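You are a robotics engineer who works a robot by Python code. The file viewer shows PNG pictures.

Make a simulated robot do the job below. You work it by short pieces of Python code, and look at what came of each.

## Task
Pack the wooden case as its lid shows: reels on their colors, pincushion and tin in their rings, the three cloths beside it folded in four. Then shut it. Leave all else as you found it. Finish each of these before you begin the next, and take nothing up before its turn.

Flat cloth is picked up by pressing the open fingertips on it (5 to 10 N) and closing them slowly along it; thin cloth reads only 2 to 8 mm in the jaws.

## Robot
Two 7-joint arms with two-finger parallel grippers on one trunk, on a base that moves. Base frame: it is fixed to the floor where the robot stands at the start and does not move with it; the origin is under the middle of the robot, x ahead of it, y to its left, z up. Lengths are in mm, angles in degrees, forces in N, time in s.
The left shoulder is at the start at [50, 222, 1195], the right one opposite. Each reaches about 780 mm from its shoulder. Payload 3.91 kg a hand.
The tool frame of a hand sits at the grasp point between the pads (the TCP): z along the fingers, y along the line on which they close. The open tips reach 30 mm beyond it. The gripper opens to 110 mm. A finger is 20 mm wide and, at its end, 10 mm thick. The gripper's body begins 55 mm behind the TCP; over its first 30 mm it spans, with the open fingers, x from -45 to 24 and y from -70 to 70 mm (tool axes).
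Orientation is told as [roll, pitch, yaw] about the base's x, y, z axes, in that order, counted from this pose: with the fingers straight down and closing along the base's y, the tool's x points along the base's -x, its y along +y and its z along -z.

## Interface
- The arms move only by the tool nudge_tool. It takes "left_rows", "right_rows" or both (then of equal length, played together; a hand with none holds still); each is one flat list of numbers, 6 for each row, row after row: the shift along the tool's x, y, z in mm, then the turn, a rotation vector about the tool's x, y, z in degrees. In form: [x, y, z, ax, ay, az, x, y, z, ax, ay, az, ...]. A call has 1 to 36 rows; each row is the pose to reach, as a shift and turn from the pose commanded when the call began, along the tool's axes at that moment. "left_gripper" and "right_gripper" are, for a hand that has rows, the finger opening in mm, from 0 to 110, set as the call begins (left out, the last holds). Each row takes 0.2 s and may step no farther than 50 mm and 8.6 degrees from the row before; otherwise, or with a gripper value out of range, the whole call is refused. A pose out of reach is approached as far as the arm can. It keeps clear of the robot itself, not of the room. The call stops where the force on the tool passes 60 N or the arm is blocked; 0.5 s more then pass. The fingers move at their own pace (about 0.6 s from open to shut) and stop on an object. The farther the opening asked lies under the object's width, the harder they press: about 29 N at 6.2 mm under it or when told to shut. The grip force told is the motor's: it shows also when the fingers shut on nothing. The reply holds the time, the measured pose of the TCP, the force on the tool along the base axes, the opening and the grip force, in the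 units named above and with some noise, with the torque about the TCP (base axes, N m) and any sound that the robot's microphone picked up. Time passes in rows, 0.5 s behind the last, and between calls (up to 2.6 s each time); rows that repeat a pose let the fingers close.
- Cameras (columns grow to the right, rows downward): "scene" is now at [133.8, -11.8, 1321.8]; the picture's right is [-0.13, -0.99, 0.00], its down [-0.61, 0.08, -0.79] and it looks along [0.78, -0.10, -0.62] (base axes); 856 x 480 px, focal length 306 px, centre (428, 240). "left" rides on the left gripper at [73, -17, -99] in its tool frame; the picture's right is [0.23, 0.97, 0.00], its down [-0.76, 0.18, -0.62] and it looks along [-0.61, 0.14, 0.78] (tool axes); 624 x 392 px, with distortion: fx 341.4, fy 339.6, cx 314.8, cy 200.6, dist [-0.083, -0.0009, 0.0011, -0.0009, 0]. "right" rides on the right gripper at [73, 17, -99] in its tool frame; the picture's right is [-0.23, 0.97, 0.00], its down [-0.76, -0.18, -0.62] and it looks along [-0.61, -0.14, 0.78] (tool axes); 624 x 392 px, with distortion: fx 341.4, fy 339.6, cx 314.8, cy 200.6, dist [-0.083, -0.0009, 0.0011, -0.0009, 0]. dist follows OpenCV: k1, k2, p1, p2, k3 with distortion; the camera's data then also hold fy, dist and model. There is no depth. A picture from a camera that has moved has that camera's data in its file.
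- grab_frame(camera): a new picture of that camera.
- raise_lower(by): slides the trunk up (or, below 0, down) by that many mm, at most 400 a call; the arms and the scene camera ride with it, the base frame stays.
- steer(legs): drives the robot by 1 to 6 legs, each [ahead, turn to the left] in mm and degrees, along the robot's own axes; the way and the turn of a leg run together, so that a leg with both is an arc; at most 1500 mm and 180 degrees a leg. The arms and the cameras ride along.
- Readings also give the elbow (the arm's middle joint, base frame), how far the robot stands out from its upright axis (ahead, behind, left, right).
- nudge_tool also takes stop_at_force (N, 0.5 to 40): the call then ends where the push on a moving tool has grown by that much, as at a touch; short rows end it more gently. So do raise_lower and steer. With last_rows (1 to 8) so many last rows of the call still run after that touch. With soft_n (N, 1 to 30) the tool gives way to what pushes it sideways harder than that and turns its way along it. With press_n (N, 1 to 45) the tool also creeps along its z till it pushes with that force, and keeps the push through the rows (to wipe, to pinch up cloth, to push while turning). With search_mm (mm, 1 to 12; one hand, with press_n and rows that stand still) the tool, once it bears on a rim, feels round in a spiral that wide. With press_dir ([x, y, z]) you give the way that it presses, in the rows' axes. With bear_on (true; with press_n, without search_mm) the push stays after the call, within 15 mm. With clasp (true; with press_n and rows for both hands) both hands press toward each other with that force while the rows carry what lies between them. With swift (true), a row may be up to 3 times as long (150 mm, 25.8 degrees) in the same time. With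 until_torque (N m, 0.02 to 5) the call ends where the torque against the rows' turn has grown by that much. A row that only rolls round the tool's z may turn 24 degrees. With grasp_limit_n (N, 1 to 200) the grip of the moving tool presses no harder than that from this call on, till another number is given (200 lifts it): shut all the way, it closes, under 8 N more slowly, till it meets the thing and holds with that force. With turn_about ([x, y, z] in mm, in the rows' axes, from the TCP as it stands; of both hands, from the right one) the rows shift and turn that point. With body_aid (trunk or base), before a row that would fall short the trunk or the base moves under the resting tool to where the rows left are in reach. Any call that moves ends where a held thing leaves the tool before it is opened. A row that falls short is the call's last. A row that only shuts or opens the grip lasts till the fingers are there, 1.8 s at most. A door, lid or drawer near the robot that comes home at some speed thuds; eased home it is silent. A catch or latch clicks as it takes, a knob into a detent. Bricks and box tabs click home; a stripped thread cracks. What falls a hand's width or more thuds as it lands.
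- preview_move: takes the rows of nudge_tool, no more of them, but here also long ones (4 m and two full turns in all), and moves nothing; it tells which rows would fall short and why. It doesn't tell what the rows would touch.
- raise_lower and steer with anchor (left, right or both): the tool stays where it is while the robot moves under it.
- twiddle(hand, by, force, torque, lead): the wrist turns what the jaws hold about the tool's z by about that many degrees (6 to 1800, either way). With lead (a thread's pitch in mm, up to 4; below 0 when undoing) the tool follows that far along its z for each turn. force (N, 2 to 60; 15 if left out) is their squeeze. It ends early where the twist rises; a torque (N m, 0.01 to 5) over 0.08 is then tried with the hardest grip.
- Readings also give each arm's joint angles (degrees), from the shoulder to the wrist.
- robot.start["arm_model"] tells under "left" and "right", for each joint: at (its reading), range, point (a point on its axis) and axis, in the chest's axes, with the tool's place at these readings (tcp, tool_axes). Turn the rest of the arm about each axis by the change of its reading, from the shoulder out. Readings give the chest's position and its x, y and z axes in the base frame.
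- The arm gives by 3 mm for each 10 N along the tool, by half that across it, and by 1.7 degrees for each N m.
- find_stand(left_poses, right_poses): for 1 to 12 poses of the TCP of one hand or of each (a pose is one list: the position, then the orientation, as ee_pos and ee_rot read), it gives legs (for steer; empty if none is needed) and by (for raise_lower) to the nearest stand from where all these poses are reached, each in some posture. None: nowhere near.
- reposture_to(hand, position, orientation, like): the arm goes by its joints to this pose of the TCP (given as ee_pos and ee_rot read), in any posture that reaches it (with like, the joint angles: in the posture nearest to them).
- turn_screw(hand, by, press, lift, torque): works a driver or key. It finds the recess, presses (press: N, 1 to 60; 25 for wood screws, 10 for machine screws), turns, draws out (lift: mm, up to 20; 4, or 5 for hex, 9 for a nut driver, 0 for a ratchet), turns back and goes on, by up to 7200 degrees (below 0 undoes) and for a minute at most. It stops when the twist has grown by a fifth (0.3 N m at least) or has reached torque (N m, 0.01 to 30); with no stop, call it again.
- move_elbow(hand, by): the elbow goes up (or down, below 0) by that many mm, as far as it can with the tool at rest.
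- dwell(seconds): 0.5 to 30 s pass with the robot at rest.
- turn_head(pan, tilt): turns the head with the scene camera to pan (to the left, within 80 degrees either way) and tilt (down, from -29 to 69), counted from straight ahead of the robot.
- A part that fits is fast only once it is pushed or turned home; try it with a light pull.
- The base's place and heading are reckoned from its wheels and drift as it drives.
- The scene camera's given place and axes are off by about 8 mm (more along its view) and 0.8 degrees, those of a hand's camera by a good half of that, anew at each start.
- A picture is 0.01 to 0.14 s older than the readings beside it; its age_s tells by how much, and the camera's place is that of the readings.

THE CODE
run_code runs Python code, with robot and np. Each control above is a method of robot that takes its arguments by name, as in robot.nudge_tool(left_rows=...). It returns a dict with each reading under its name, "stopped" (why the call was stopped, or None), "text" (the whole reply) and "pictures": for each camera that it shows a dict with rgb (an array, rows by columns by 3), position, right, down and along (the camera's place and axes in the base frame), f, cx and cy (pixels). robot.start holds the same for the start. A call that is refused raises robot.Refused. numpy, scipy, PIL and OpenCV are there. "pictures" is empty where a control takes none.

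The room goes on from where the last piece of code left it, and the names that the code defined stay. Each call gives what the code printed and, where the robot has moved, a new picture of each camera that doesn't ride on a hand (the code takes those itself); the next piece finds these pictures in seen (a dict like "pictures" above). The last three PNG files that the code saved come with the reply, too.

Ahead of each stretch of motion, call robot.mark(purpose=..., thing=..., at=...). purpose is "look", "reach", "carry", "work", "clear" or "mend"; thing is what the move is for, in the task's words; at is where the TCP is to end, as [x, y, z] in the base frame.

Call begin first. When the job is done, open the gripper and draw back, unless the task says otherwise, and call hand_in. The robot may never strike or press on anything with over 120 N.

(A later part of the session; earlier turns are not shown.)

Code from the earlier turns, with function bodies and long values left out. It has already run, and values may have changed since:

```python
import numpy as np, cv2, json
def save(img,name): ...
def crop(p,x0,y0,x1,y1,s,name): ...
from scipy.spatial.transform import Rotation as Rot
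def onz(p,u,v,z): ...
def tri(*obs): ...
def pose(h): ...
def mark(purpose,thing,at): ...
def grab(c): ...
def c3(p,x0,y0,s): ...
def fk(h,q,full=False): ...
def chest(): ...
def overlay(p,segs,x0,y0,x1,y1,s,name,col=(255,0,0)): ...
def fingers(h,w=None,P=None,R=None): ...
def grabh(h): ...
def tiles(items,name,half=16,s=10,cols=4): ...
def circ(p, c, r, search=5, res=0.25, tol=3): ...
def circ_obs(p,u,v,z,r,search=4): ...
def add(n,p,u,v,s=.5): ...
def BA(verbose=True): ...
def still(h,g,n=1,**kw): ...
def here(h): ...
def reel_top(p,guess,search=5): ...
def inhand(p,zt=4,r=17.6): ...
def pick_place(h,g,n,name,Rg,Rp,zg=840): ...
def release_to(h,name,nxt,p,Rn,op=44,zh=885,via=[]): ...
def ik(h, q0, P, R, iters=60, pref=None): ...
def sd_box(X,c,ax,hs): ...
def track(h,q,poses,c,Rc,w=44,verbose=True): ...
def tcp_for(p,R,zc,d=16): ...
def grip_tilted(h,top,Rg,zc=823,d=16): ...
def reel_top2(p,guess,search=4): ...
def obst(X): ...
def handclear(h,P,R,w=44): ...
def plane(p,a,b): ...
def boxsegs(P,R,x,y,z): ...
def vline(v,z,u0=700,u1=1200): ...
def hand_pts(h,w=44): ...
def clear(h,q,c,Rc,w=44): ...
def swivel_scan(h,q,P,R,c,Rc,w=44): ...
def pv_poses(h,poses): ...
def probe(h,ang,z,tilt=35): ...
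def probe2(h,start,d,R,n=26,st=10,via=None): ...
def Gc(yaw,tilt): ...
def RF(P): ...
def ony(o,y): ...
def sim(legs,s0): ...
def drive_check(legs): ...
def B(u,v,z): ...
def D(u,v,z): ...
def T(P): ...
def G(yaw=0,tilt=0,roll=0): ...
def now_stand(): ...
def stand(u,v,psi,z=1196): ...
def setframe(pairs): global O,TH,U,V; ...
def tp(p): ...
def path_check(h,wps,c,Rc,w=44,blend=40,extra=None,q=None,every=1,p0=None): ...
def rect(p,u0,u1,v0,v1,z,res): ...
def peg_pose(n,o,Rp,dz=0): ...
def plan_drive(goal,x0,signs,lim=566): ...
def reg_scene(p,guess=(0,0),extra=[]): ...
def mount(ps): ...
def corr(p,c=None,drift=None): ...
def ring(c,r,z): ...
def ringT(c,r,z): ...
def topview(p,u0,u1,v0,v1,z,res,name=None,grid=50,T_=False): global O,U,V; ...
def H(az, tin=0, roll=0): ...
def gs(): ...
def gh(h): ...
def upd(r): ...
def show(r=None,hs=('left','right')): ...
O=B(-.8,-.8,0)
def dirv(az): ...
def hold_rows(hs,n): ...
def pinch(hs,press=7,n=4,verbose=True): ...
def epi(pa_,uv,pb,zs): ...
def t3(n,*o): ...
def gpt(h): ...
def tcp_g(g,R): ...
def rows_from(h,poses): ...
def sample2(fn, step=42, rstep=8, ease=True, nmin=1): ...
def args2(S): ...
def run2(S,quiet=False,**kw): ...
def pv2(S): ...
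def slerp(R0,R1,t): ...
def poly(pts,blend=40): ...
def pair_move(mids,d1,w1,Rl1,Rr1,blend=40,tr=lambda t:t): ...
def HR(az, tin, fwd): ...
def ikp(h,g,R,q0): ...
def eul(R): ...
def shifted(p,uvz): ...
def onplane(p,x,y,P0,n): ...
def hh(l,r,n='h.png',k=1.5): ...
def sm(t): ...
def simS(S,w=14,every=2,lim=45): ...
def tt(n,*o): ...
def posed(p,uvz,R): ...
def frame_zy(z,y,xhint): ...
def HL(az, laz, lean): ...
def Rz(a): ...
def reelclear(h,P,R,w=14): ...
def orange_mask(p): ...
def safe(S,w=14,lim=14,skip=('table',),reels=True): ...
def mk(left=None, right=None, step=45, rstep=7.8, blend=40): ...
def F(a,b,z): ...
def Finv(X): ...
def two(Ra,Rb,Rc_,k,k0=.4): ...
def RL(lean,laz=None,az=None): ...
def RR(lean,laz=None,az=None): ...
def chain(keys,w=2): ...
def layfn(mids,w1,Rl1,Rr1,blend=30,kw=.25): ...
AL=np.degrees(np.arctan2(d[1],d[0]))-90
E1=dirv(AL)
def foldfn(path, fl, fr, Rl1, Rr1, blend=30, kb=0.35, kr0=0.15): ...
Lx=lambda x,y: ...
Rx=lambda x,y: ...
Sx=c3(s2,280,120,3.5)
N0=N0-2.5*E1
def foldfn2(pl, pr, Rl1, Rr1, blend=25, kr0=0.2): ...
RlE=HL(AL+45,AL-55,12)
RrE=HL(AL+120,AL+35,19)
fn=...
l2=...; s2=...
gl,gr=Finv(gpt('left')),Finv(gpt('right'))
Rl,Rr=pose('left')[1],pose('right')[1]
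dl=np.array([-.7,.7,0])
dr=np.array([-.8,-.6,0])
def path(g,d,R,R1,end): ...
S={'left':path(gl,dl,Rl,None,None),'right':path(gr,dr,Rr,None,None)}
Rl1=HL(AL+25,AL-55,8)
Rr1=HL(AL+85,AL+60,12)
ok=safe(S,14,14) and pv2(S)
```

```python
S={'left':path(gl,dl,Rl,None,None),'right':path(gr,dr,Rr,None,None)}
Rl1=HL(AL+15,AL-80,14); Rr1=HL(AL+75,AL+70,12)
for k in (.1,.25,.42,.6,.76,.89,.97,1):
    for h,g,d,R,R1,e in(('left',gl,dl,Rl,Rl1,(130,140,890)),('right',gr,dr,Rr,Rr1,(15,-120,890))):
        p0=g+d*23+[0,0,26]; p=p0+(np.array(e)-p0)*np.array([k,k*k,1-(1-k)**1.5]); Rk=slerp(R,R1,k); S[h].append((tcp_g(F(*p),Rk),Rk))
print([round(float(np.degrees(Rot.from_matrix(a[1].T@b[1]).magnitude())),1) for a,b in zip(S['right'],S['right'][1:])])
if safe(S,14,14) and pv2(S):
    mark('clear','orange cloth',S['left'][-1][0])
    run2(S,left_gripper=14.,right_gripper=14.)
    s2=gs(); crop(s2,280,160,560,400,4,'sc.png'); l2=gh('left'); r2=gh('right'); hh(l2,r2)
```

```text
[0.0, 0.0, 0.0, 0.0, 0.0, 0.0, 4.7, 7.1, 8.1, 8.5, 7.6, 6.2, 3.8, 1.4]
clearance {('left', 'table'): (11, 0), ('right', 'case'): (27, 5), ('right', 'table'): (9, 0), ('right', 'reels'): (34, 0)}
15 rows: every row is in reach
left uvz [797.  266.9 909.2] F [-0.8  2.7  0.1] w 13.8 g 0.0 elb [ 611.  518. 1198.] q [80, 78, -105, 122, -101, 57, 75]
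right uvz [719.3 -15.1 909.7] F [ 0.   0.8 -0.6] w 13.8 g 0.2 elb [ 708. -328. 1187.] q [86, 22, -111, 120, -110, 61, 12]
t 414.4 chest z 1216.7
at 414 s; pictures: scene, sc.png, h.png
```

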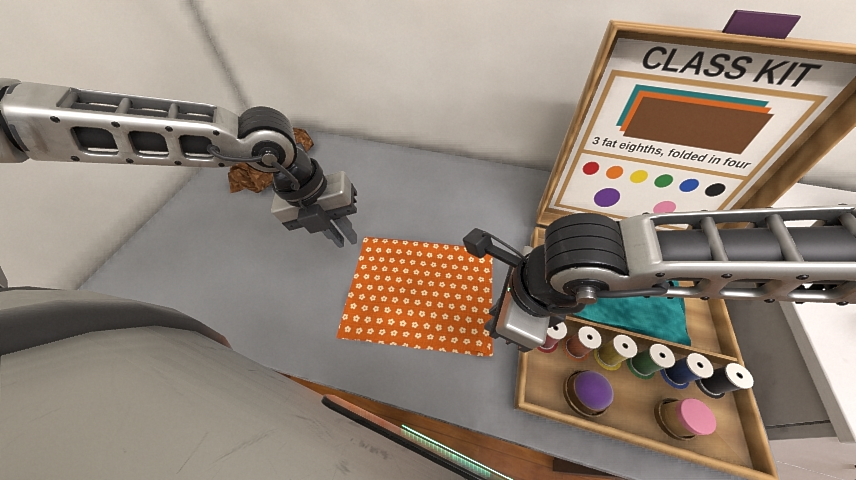

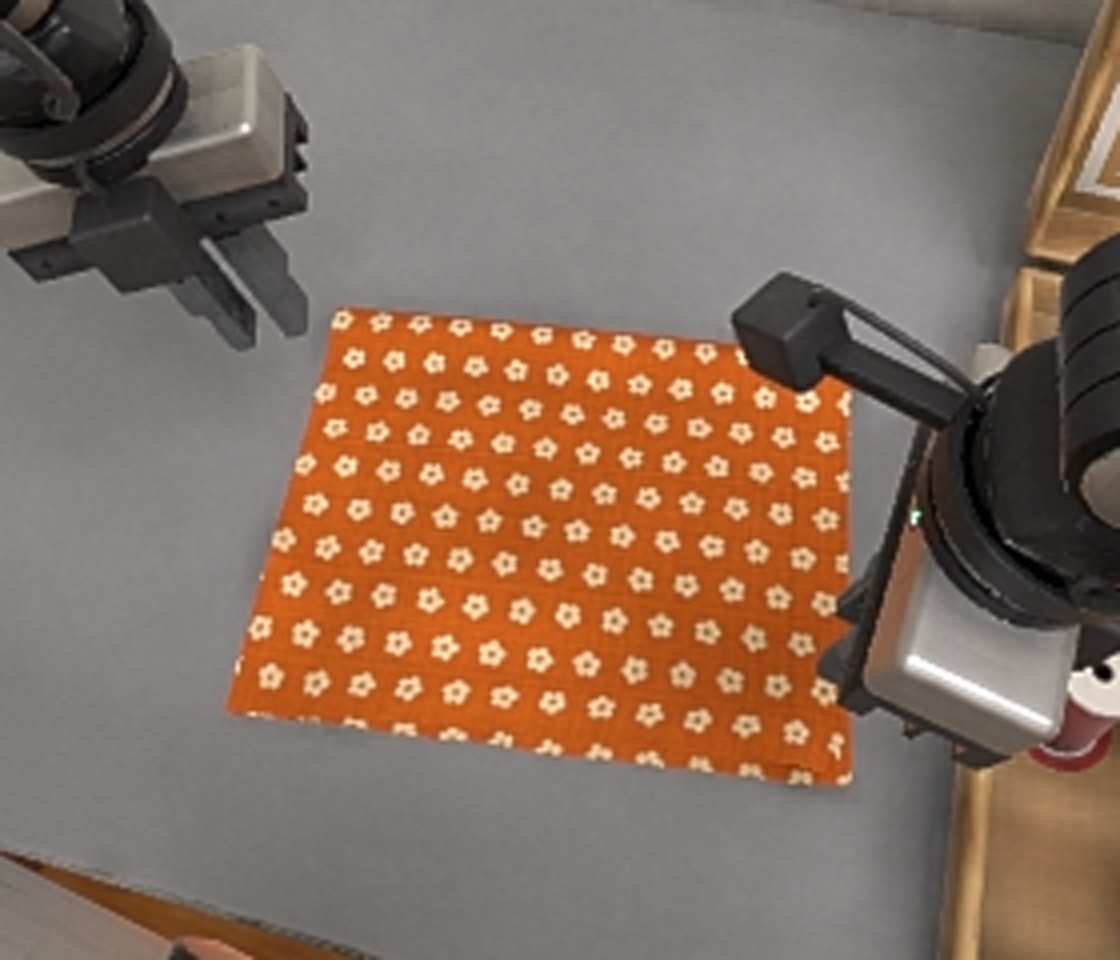

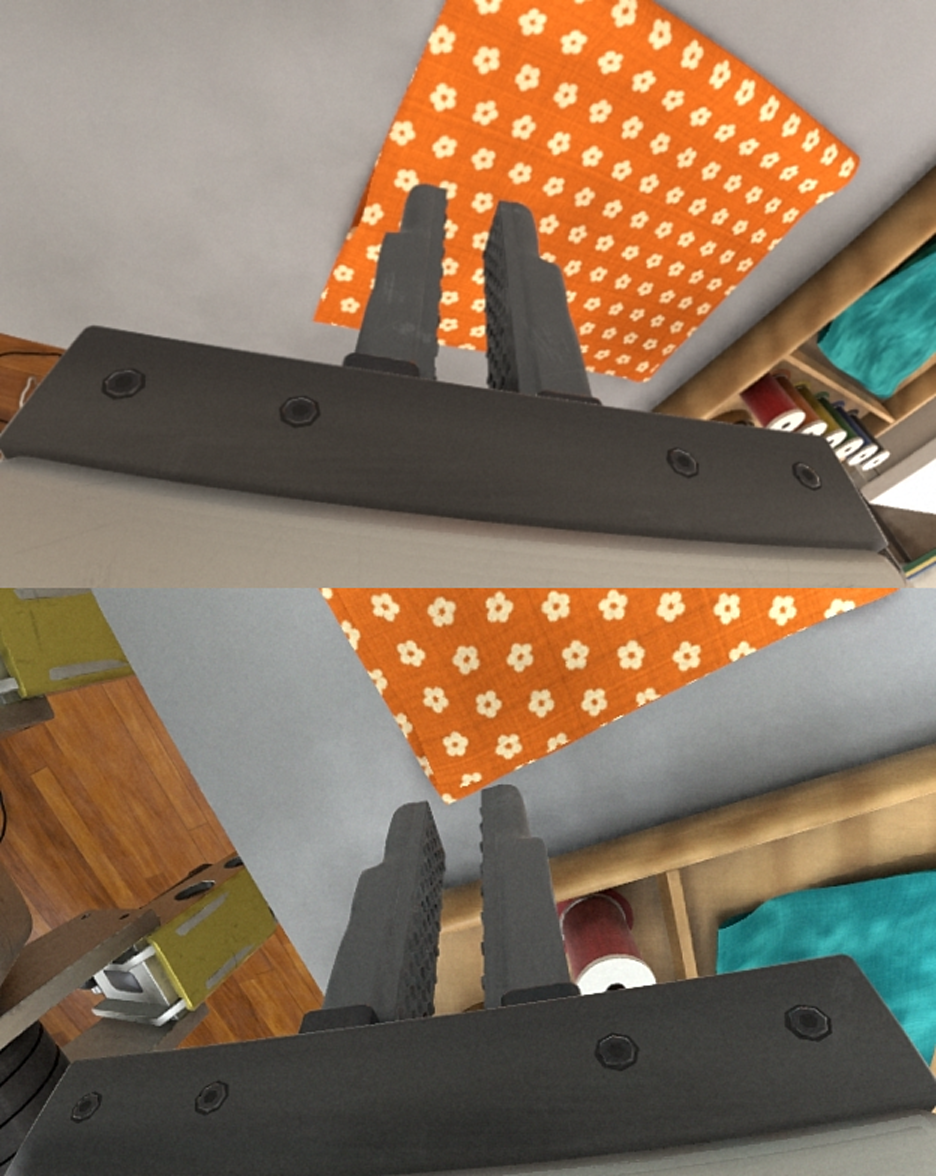

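```python
s2=gs(); l2=gh('left'); r2=gh('right'); Sx=c3(s2,280,160,4)
Lx=lambda x,y:(l2,(x+.5)/1.5-.5,(y+.5)/1.5-.5); Rx=lambda x,y:(r2,(x+.5)/1.5-.5,(y-588+.5)/1.5-.5)
for n,o,z in(('NL',Sx(226,712),782),('NR',Sx(851,786),782),('FL',Sx(335,310),790),('FR',Sx(851,357),790),('NLl',Lx(314,321),782),('NRl',Lx(647,381),782),('FRl',Lx(858,160),788),('NRr',Rx(447,803),782),('Rr',Rx(893,592),783),('Ll',Lx(445,3),783)):
    print(n,Finv(T(onz(*o,z))).round(1))
for n,o in(('NL',[Sx(226,712),Lx(314,321)]),('NR',[Sx(851,786),Lx(647,381),Rx(447,803)]),('NRh',[Lx(647,381),Rx(447,803)]),('FR',[Sx(851,357),Lx(858,160)])):
    P,e=tri(*o); print(n,Finv(T(P)).round(1),e)
print(N0,AL)
```

```text
NL [ -0.6 139.2 782. ]
NR [  -1.2 -133.6  782. ]
FL [215. 141. 790.]
FR [ 215.5 -134.3  790. ]
NLl [ -6.  143.8 782. ]
NRl [  -2.5 -122.5  782. ]
FRl [ 210.4 -114.7  788. ]
NRr [ -10.1 -135.6  782. ]
Rr [ 210.5 -137.9  783. ]
Ll [171.2 147.  783. ]
NL [ -2.4 141.6 783.9] [3.3, 3.3]
NR [  -6.2 -133.4  779.6] [5.5, 4.2, 5.0]
NRh [ -12.1 -138.2  771.5] [0.2, 0.2]
FR [ 215.7 -133.4  780.3] [5.9, 5.9]
[688.8 106.3   0. ] 8.010174248997686
at 414 s; pictures: none, as the robot has not moved
```

```python
RlP,RrP=H(AL,-4),H(AL,4)
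S=mk(left=[(tcp_g(F(190,70,880),RlP),slerp(pose('left')[1],RlP,.8)),(tcp_g(F(186,4,838),RlP),RlP)],right=[(tcp_g(F(12,-50,880),RrP),slerp(pose('right')[1],RrP,.7)),(tcp_g(F(19,4,838),RrP),RrP)],step=35,rstep=7.8)
simS(S,72,every=3)
if safe(S,72,18) and pv2(S):
    mark('reach','orange cloth',tcp_g(F(186,4,793),RlP))
    run2(S,left_gripper=72.,right_gripper=72.)
    s2=gs(); l2=gh('left'); r2=gh('right'); hh(l2,r2)
```

```text
left 0 [804, 260, 908] [80, 76, -105, 121, -101, 58, 75] 0.0 {}
left 3 [843, 225, 903] [82, 61, -105, 110, -98, 65, 73] 0.0 {}
left 6 [869, 184, 887] [81, 48, -105, 100, -96, 69, 71] 0.0 {}
left 9 [873, 142, 862] [78, 38, -106, 93, -97, 69, 72] 0.0 {}
left 10 [874, 136, 858] [78, 37, -106, 92, -97, 69, 72] 0.0 {}
right 0 [718, -9, 909] [85, 20, -111, 119, -110, 62, 17] 0.0 {}
right 3 [713, 23, 905] [81, 12, -108, 116, -113, 69, 46] 0.0 {}
right 6 [708, 54, 897] [77, 5, -105, 110, -114, 76, 70] 0.0 {}
right 9 [706, 105, 864] [70, -7, -105, 95, -116, 80, 89] 0.0 {}
right 10 [706, 113, 858] [69, -8, -105, 93, -116, 80, 91] 0.0 {}
clearance {}
11 rows: every row is in reach
left uvz [873.7 137.1 857.8] F [-0.2  1.7  0. ] w 72.0 g 0.0 elb [ 762.  371. 1163.] q [79, 37, -107, 92, -96, 68, 72]
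right uvz [705.6 113.2 857.3] F [ 1.5 -0.6 -0.4] w 71.7 g 0.1 elb [ 714. -172. 1103.] q [68, -8, -105, 93, -117, 80, 91]
t 417.1 chest z 1217.5
at 417 s; pictures: scene, h.png
```

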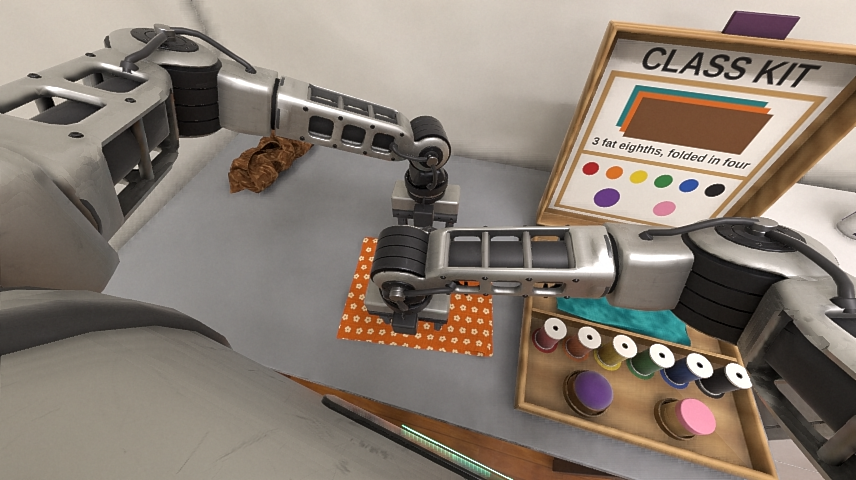

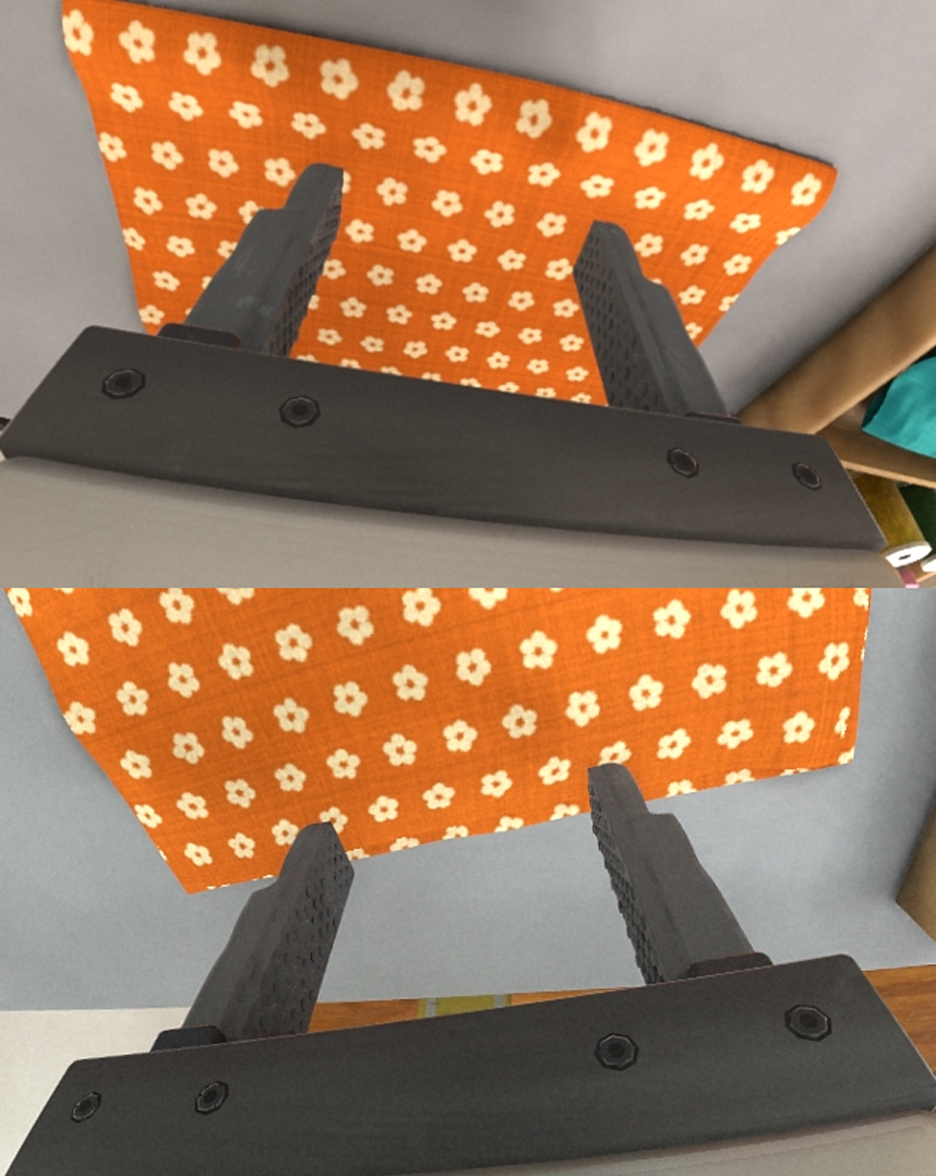

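```python
l2=gh('left'); r2=gh('right')
Lx=lambda x,y:(l2,(x+.5)/1.5-.5,(y+.5)/1.5-.5); Rx=lambda x,y:(r2,(x+.5)/1.5-.5,(y-588+.5)/1.5-.5)
for z in(781,786,794):
    print(z)
    for n,o in(('L edge',Lx(92,112)),('R edge',Lx(778,252)),('L edge2',Lx(120,232)),('R edge2',Lx(735,305)),('fold',Lx(470,68)),('f1',Lx(77,32)),('f7',Lx(472,104)),('f13',Lx(805,189)),('NL',Rx(188,894)),('NR',Rx(853,763)),('n1',Rx(198,854)),('n7',Rx(495,783)),('n12',Rx(797,727)),('edge',Rx(470,838))):
        print('  ',n,Finv(T(onz(*o,z))).round(1)[:2],end='')
    print()
print(Finv(gpt('left')),Finv(gpt('right')))
crop(r2,100,60,600,230,2.4,'rc.png')
```

```text
781
   L edge [172.5 143.5]   R edge [ 174.  -128.5]   L edge2 [118.3 144.1]   R edge2 [ 141.9 -127.5]   fold [214.8  14.6]   f1 [201.  142.9]   f7 [203.2  11.3]   f13 [ 203.6 -120.5]   NL [-11.4 144.4]   NR [ -11.7 -136.3]   n1 [  6.4 128.5]   n7 [ 8.6 -0.9]   n12 [   6.9 -112.7]   edge [-12.4  13.9]
786
   L edge [175.3 140. ]   R edge [ 176.7 -124.1]   L edge2 [122.7 140.6]   R edge2 [ 145.6 -123.1]   fold [216.3  14.9]   f1 [203.  139.4]   f7 [205.1  11.7]   f13 [ 205.5 -116.3]   NL [ -8.8 140.1]   NR [  -9.1 -132.9]   n1 [  8.5 124.5]   n7 [10.6 -1.3]   n12 [   9. -110.]   edge [-9.8 13.1]
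794
   L edge [179.8 134.4]   R edge [ 181.2 -116.9]   L edge2 [129.7 134.9]   R edge2 [ 151.6 -115.9]   fold [218.8  15.3]   f1 [206.2 133.8]   f7 [208.2  12.2]   f13 [ 208.5 -109.5]   NL [ -4.6 133.1]   NR [  -4.9 -127.5]   n1 [ 11.9 118.3]   n7 [13.9 -1.8]   n12 [  12.4 -105.6]   edge [-5.5 11.9]
[185.9   4.6 837.9] [ 19.1   4.5 837.4]
at 417 s; pictures: rc.png
```

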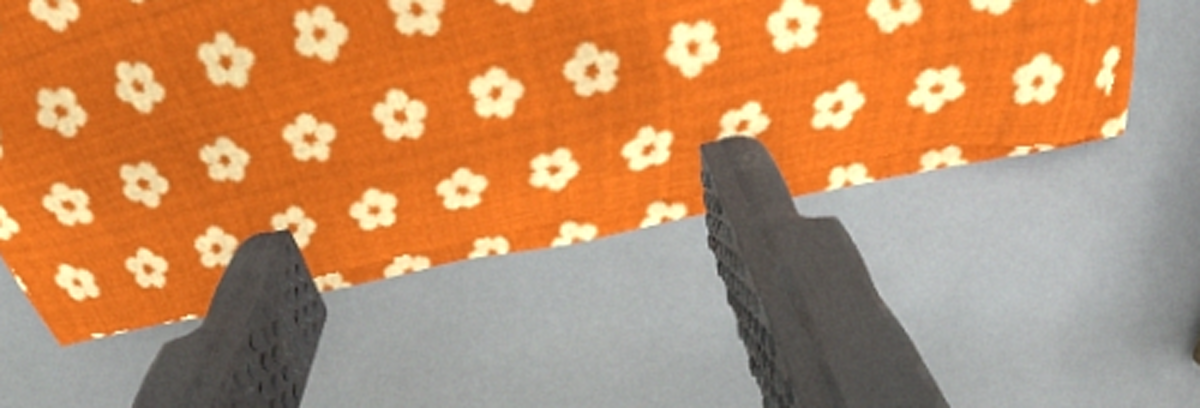

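```python
S=mk(left=[(tcp_g(F(190,7.7,815),RlP),RlP),(tcp_g(F(190,7.7,793),RlP),RlP)],right=[(tcp_g(F(16,3.8,815),RrP),RrP),(tcp_g(F(16,3.8,793),RrP),RrP)],step=16)
if safe(S,72,18) and pv2(S):
    mark('reach','orange cloth',tcp_g(F(190,7.7,793),RlP))
    run2(S)
    r=pinch(['left','right'])
    print(Finv(gpt('left')),Finv(gpt('right')))
    l2=gh('left'); r2=gh('right'); hh(l2,r2)
```

```text
clearance {('left', 'table'): (3, 4), ('right', 'table'): (3, 4)}
5 rows: every row is in reach
left uvz [877.9 140.7 812.8] F [-0.9  0.2  0.1] w 72.0 g 0.1 elb [ 760.  361. 1140.] q [74, 34, -108, 85, -98, 64, 70]
right uvz [703.  111.7 813.6] F [ 1.2  0.4 -0.8] w 71.7 g 0.1 elb [ 705. -167. 1082.] q [64, -9, -109, 87, -120, 76, 90]
t 418.5 chest z 1217.5
left uvz [878.1 139.7 811.9] F [-2.   2.3  8.9] w 72.0 g 0.0 elb [ 761.  359. 1139.] q [74, 34, -108, 85, -98, 64, 70]
right uvz [703.1 112.  812. ] F [ 1.6 -1.6  9.1] w 71.7 g 0.0 elb [ 704. -167. 1081.] q [63, -9, -109, 87, -120, 76, 89]
t 419.4 chest z 1217.7
left uvz [877.6 140.  812. ] F [1.6 1.2 6.4] w 11.8 g 5.0 elb [ 761.  359. 1139.] q [74, 34, -108, 85, -99, 64, 70]
right uvz [703.3 112.9 812.2] F [ 1.4 -0.1  7.6] w 9.6 g 4.8 elb [ 703. -165. 1081.] q [63, -9, -109, 87, -120, 76, 89]
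t 425.6 chest z 1217.5
[190.4   7.1 792. ] [ 16.7   4.5 792.2]
at 426 s; pictures: scene, h.png
```

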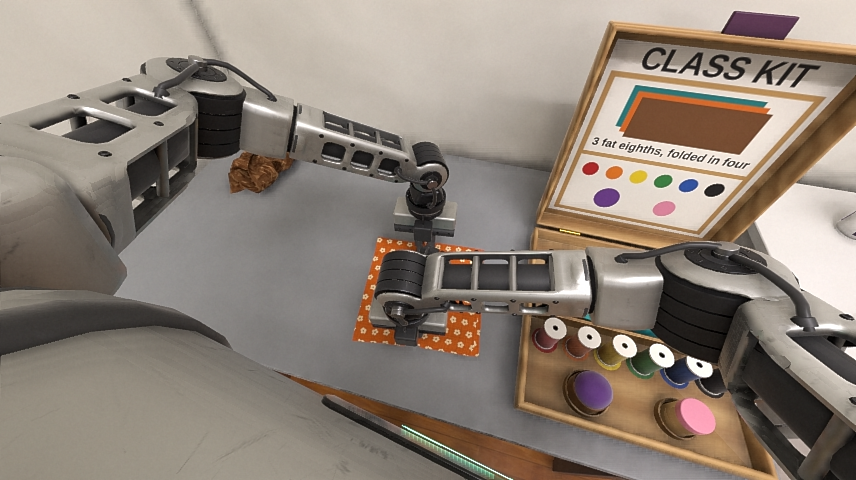

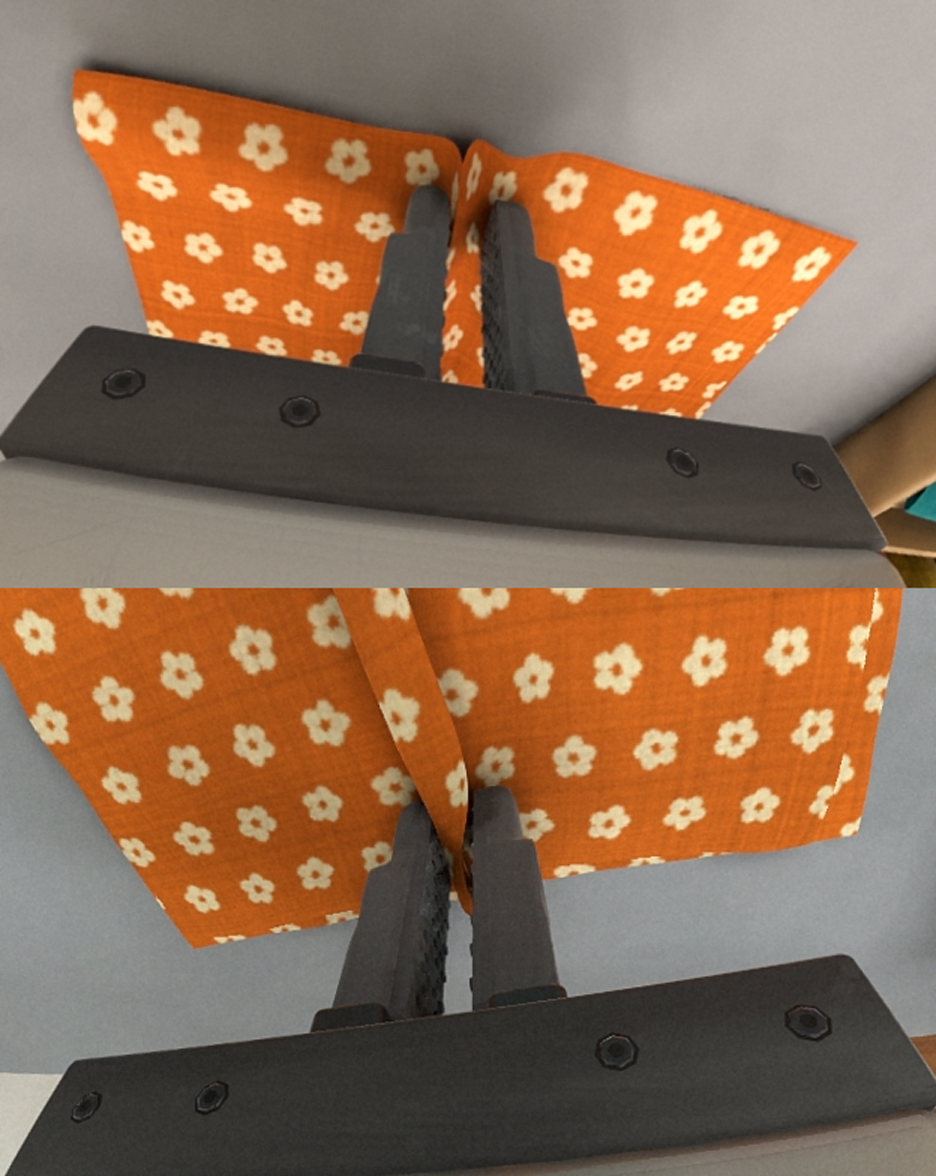

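```python
r=upd(robot.nudge_tool(**hold_rows(['left','right'],5),left_gripper=0.,right_gripper=0.,grasp_limit_n=200)); show(r)
l2=gh('left'); r2=gh('right'); hh(l2,r2)
```

```text
left uvz [877.8 140.1 812. ] F [-0.4  1.6  7. ] w 4.5 g 8.3 elb [ 761.  359. 1138.] q [74, 34, -108, 85, -98, 64, 70]
right uvz [703.5 113.  812.2] F [2.2 0.3 6.7] w 2.6 g 11.4 elb [ 704. -166. 1081.] q [63, -9, -109, 87, -120, 76, 89]
t 426.6 chest z 1217.5
at 427 s; pictures: scene, h.png
```

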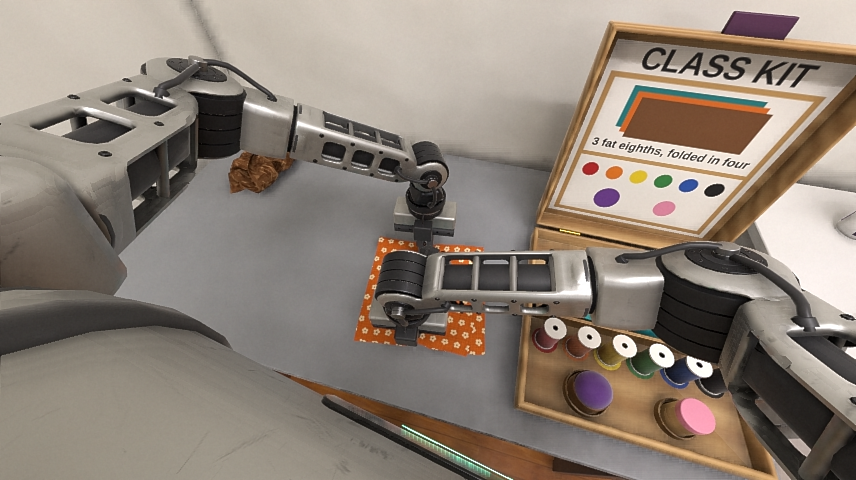

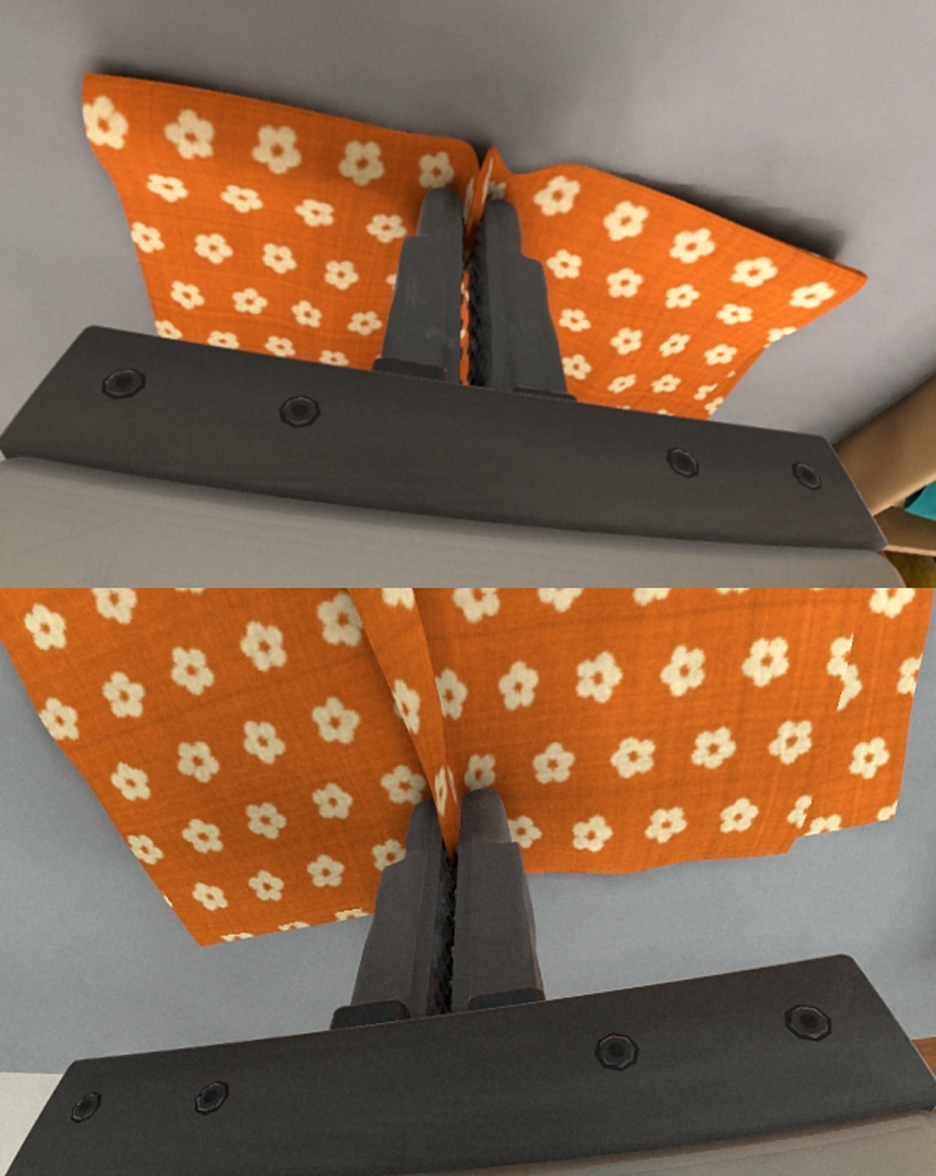

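```python
r=upd(robot.dwell(seconds=0.5)); show(r)
s2=gs(); l2=gh('left'); r2=gh('right')
crop(r2,200,0,420,270,4,'rc.png'); crop(l2,220,50,420,270,4,'lc.png'); crop(s2,340,220,510,370,6,'sc.png')
```

```text
left uvz [877.8 140.1 812. ] F [-0.3  1.6  6.9] w 4.5 g 8.5 elb [ 761.  359. 1138.] q [74, 34, -108, 85, -98, 64, 70]
right uvz [703.5 113.  812.2] F [2.3 0.4 6.8] w 2.6 g 10.8 elb [ 704. -166. 1081.] q [63, -9, -109, 87, -120, 76, 89]
t 427.1 chest z 1217.5
at 427 s; pictures: scene, rc.png, lc.png, sc.png
```

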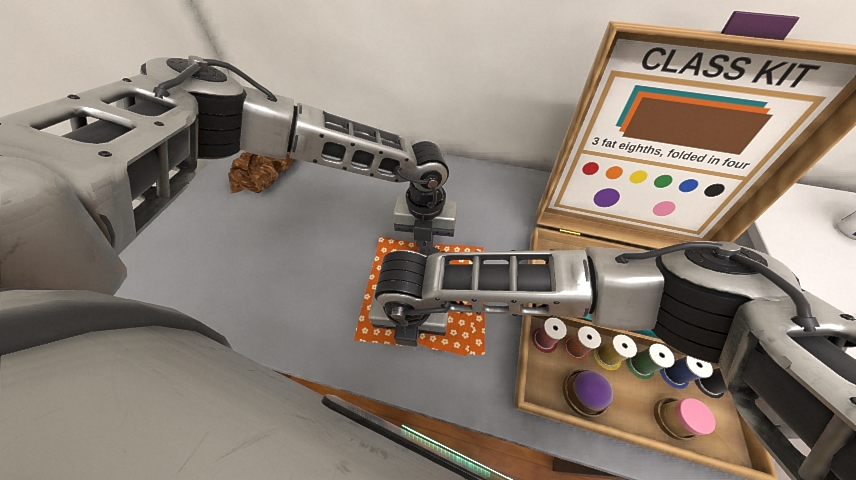

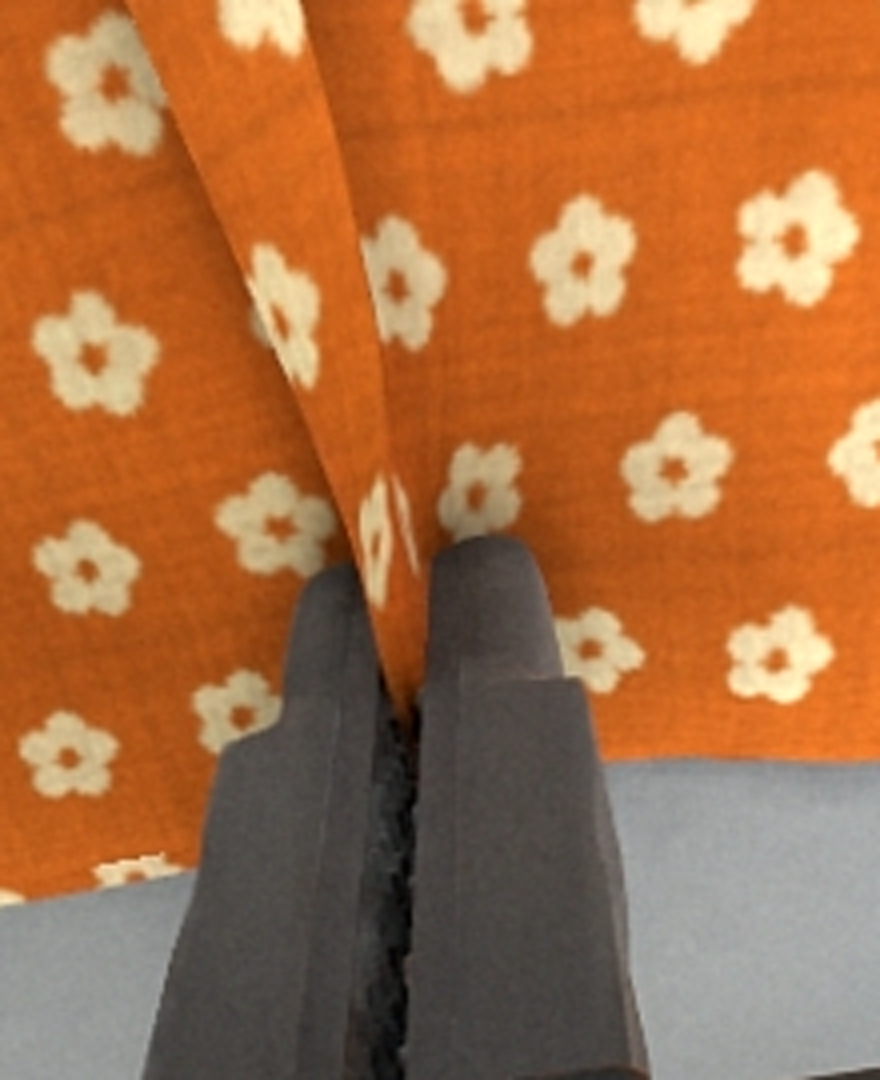

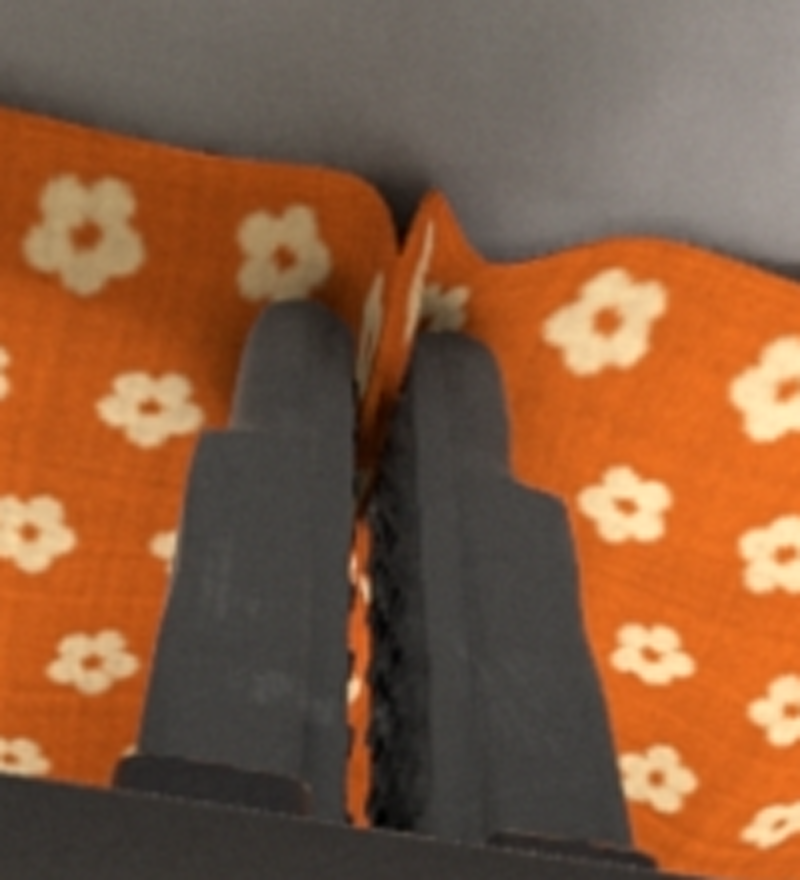

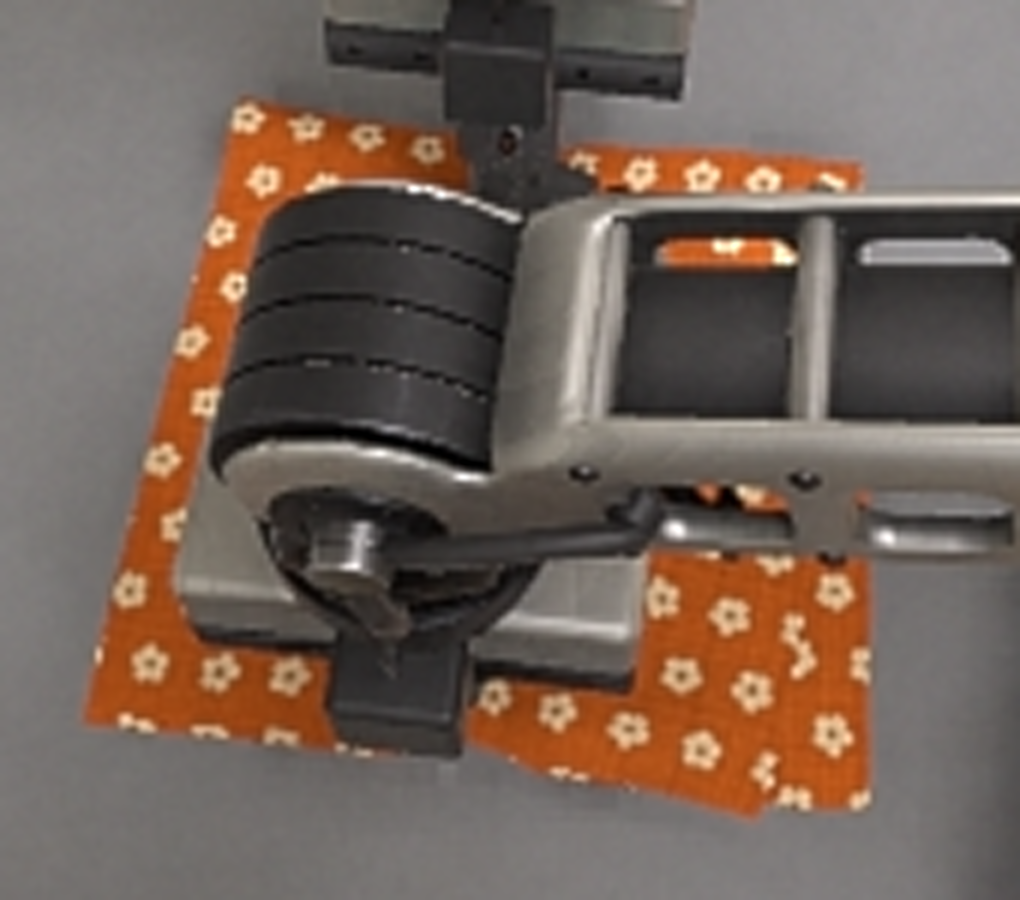

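```python
mark('mend','orange cloth',pose('right')[0])
r=upd(robot.nudge_tool(**hold_rows(['right'],4),right_gripper=74.,press_n=6)); show(r)
s2=gs(); l2=gh('left'); r2=gh('right')
save(cv2.resize(r2['rgb'],None,fx=2,fy=2,interpolation=cv2.INTER_CUBIC),'r.png'); crop(s2,330,220,510,370,6,'sc.png')
```

```text
left uvz [877.8 140.  812. ] F [-0.5  1.8  7.5] w 4.5 g 8.4 elb [ 761.  359. 1138.] q [74, 34, -108, 85, -98, 64, 70]
right uvz [703.6 112.  812. ] F [ 3.  -0.7  5.7] w 73.9 g 0.0 elb [ 704. -167. 1081.] q [63, -9, -109, 87, -120, 76, 89]
t 428.6 chest z 1217.5
at 429 s; pictures: scene, r.png, sc.png
```

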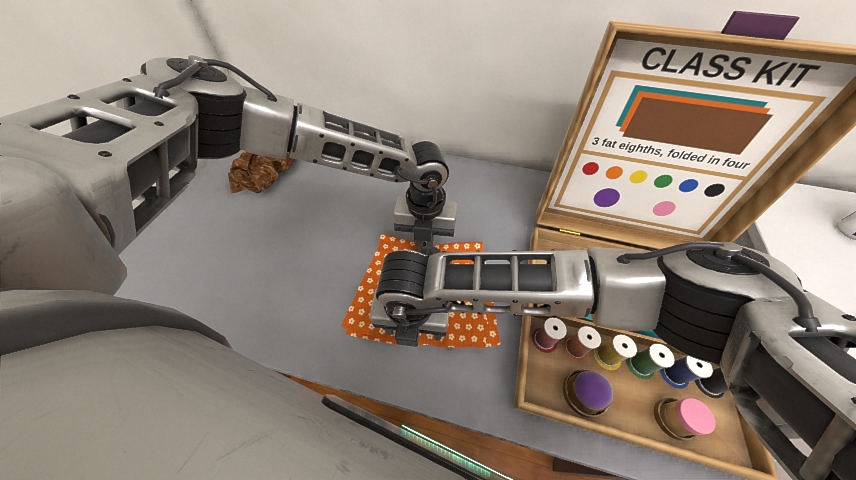

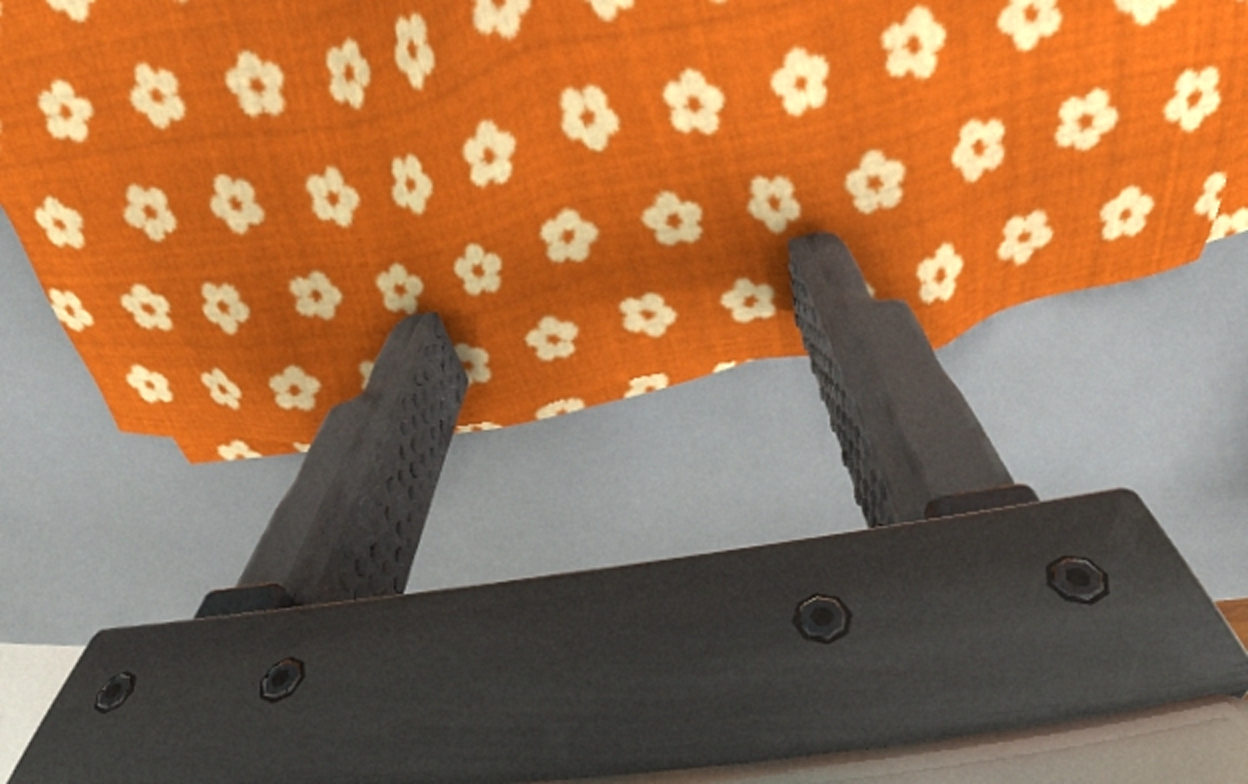

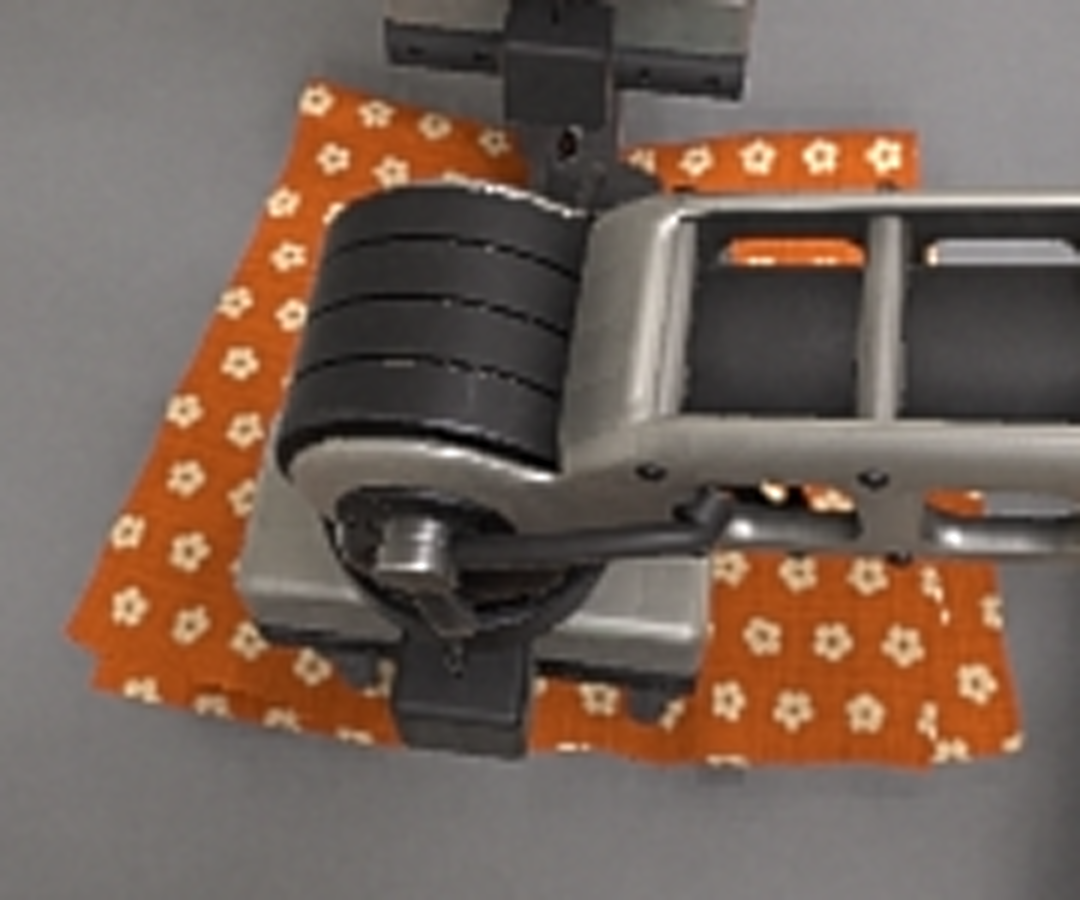

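```python
r2=gh('right'); Rx=c3(r2,0,0,2)
def Fz(o,z): return Finv(T(onz(*o,z))).round(1)[:2]
for z in(782,785):
    print(z)
    print(' B',[Fz(Rx(*p),z).tolist() for p in((150,383),(221,388),(294,387),(468,364),(552,338),(648,314),(748,300),(939,272),(1024,237),(1126,212))])
    print(' C',[Fz(Rx(*p),z).tolist() for p in((399,287),(477,268),(569,235),(672,218),(773,203),(875,181))])
    print(' low',[Fz(Rx(*p),z).tolist() for p in((192,462),(238,455),(312,451),(480,431),(561,413),(648,390),(735,366))])
    print(' top corner',Fz(Rx(120,430),z),Fz(Rx(1200,258),z))
print(Finv(gpt('right')))
crop(r2,190,120,480,240,4.4,'rc.png')
```

```text
782
 B [[22.6, 125.3], [17.0, 107.3], [13.1, 88.5], [9.8, 44.0], [12.2, 22.7], [13.4, 0.2], [12.1, -21.8], [10.2, -63.0], [14.7, -81.0], [16.3, -102.8]]
 C [[32.0, 51.8], [32.3, 33.5], [35.0, 12.2], [33.9, -9.2], [32.6, -29.7], [32.9, -50.2]]
 low [[-2.8, 129.5], [-3.3, 114.9], [-6.3, 93.9], [-9.5, 48.1], [-8.5, 26.6], [-6.4, 4.5], [-4.2, -16.6]]
 top corner [ 11.4 143.6] [   2.1 -122.1]
785
 B [[23.9, 122.2], [18.4, 104.6], [14.6, 86.2], [11.4, 42.7], [13.7, 21.9], [14.9, -0.1], [13.6, -21.6], [11.7, -61.9], [16.2, -79.5], [17.7, -100.8]]
 C [[33.1, 50.4], [33.4, 32.4], [36.0, 11.6], [34.9, -9.4], [33.7, -29.4], [34.0, -49.4]]
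 low [[-0.9, 126.3], [-1.4, 112.1], [-4.4, 91.5], [-7.5, 46.7], [-6.5, 25.7], [-4.5, 4.1], [-2.3, -16.5]]
 top corner [ 13.  140.1] [   3.9 -119.7]
[ 16.8   3.7 792. ]
at 429 s; pictures: rc.png
```

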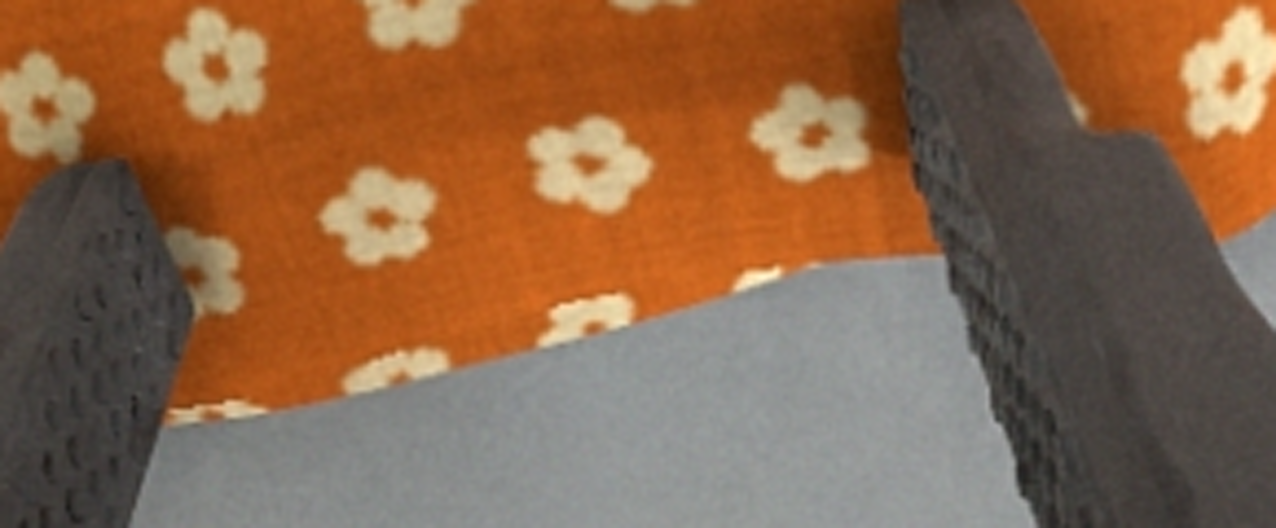

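```python
Rq=H(AL+8,-5,0); e_=D(*dirv(AL+8))
Rq=Rot.from_rotvec(e_*np.radians(-1.0)).as_matrix()@Rq
tipsz=[T(Rq@np.array([8,s*45,30.])+O)[1:] for s in(1,-1)]; print(tipsz)
P,R=pose('right')
S=mk(right=[(P+[0,0,14],R),(tcp_g(F(4,60,808),Rq),Rq),(tcp_g(F(0.5,70.5,799),Rq),Rq)],step=22,blend=10)
if safe(S,80,18) and pv2(S):
    mark('mend','orange cloth',S['right'][-1][0])
    S1={'right':S['right']}
    run2(S1,right_gripper=78.)
    r2=gh('right'); overlay(r2,fingers('right'),60,60,500,260,3,'rc.png',(0,0,255))
    print(Finv(gpt('right')),Finv(gpt('left')))
```

```text
[array([-42.3, -29.8]), array([ 44.2, -31.4])]
clearance {('right', 'table'): (0, 5)}
6 rows: right hand would fall short: row 6 (row 6: the arm would meet the robot's body; short by 8.0 mm and 0.0 degrees; the last pose is in reach with the trunk moved by -50.0 mm; with body_aid the robot looks for a place from which the rows are in reach)
at 429 s; pictures: scene
```

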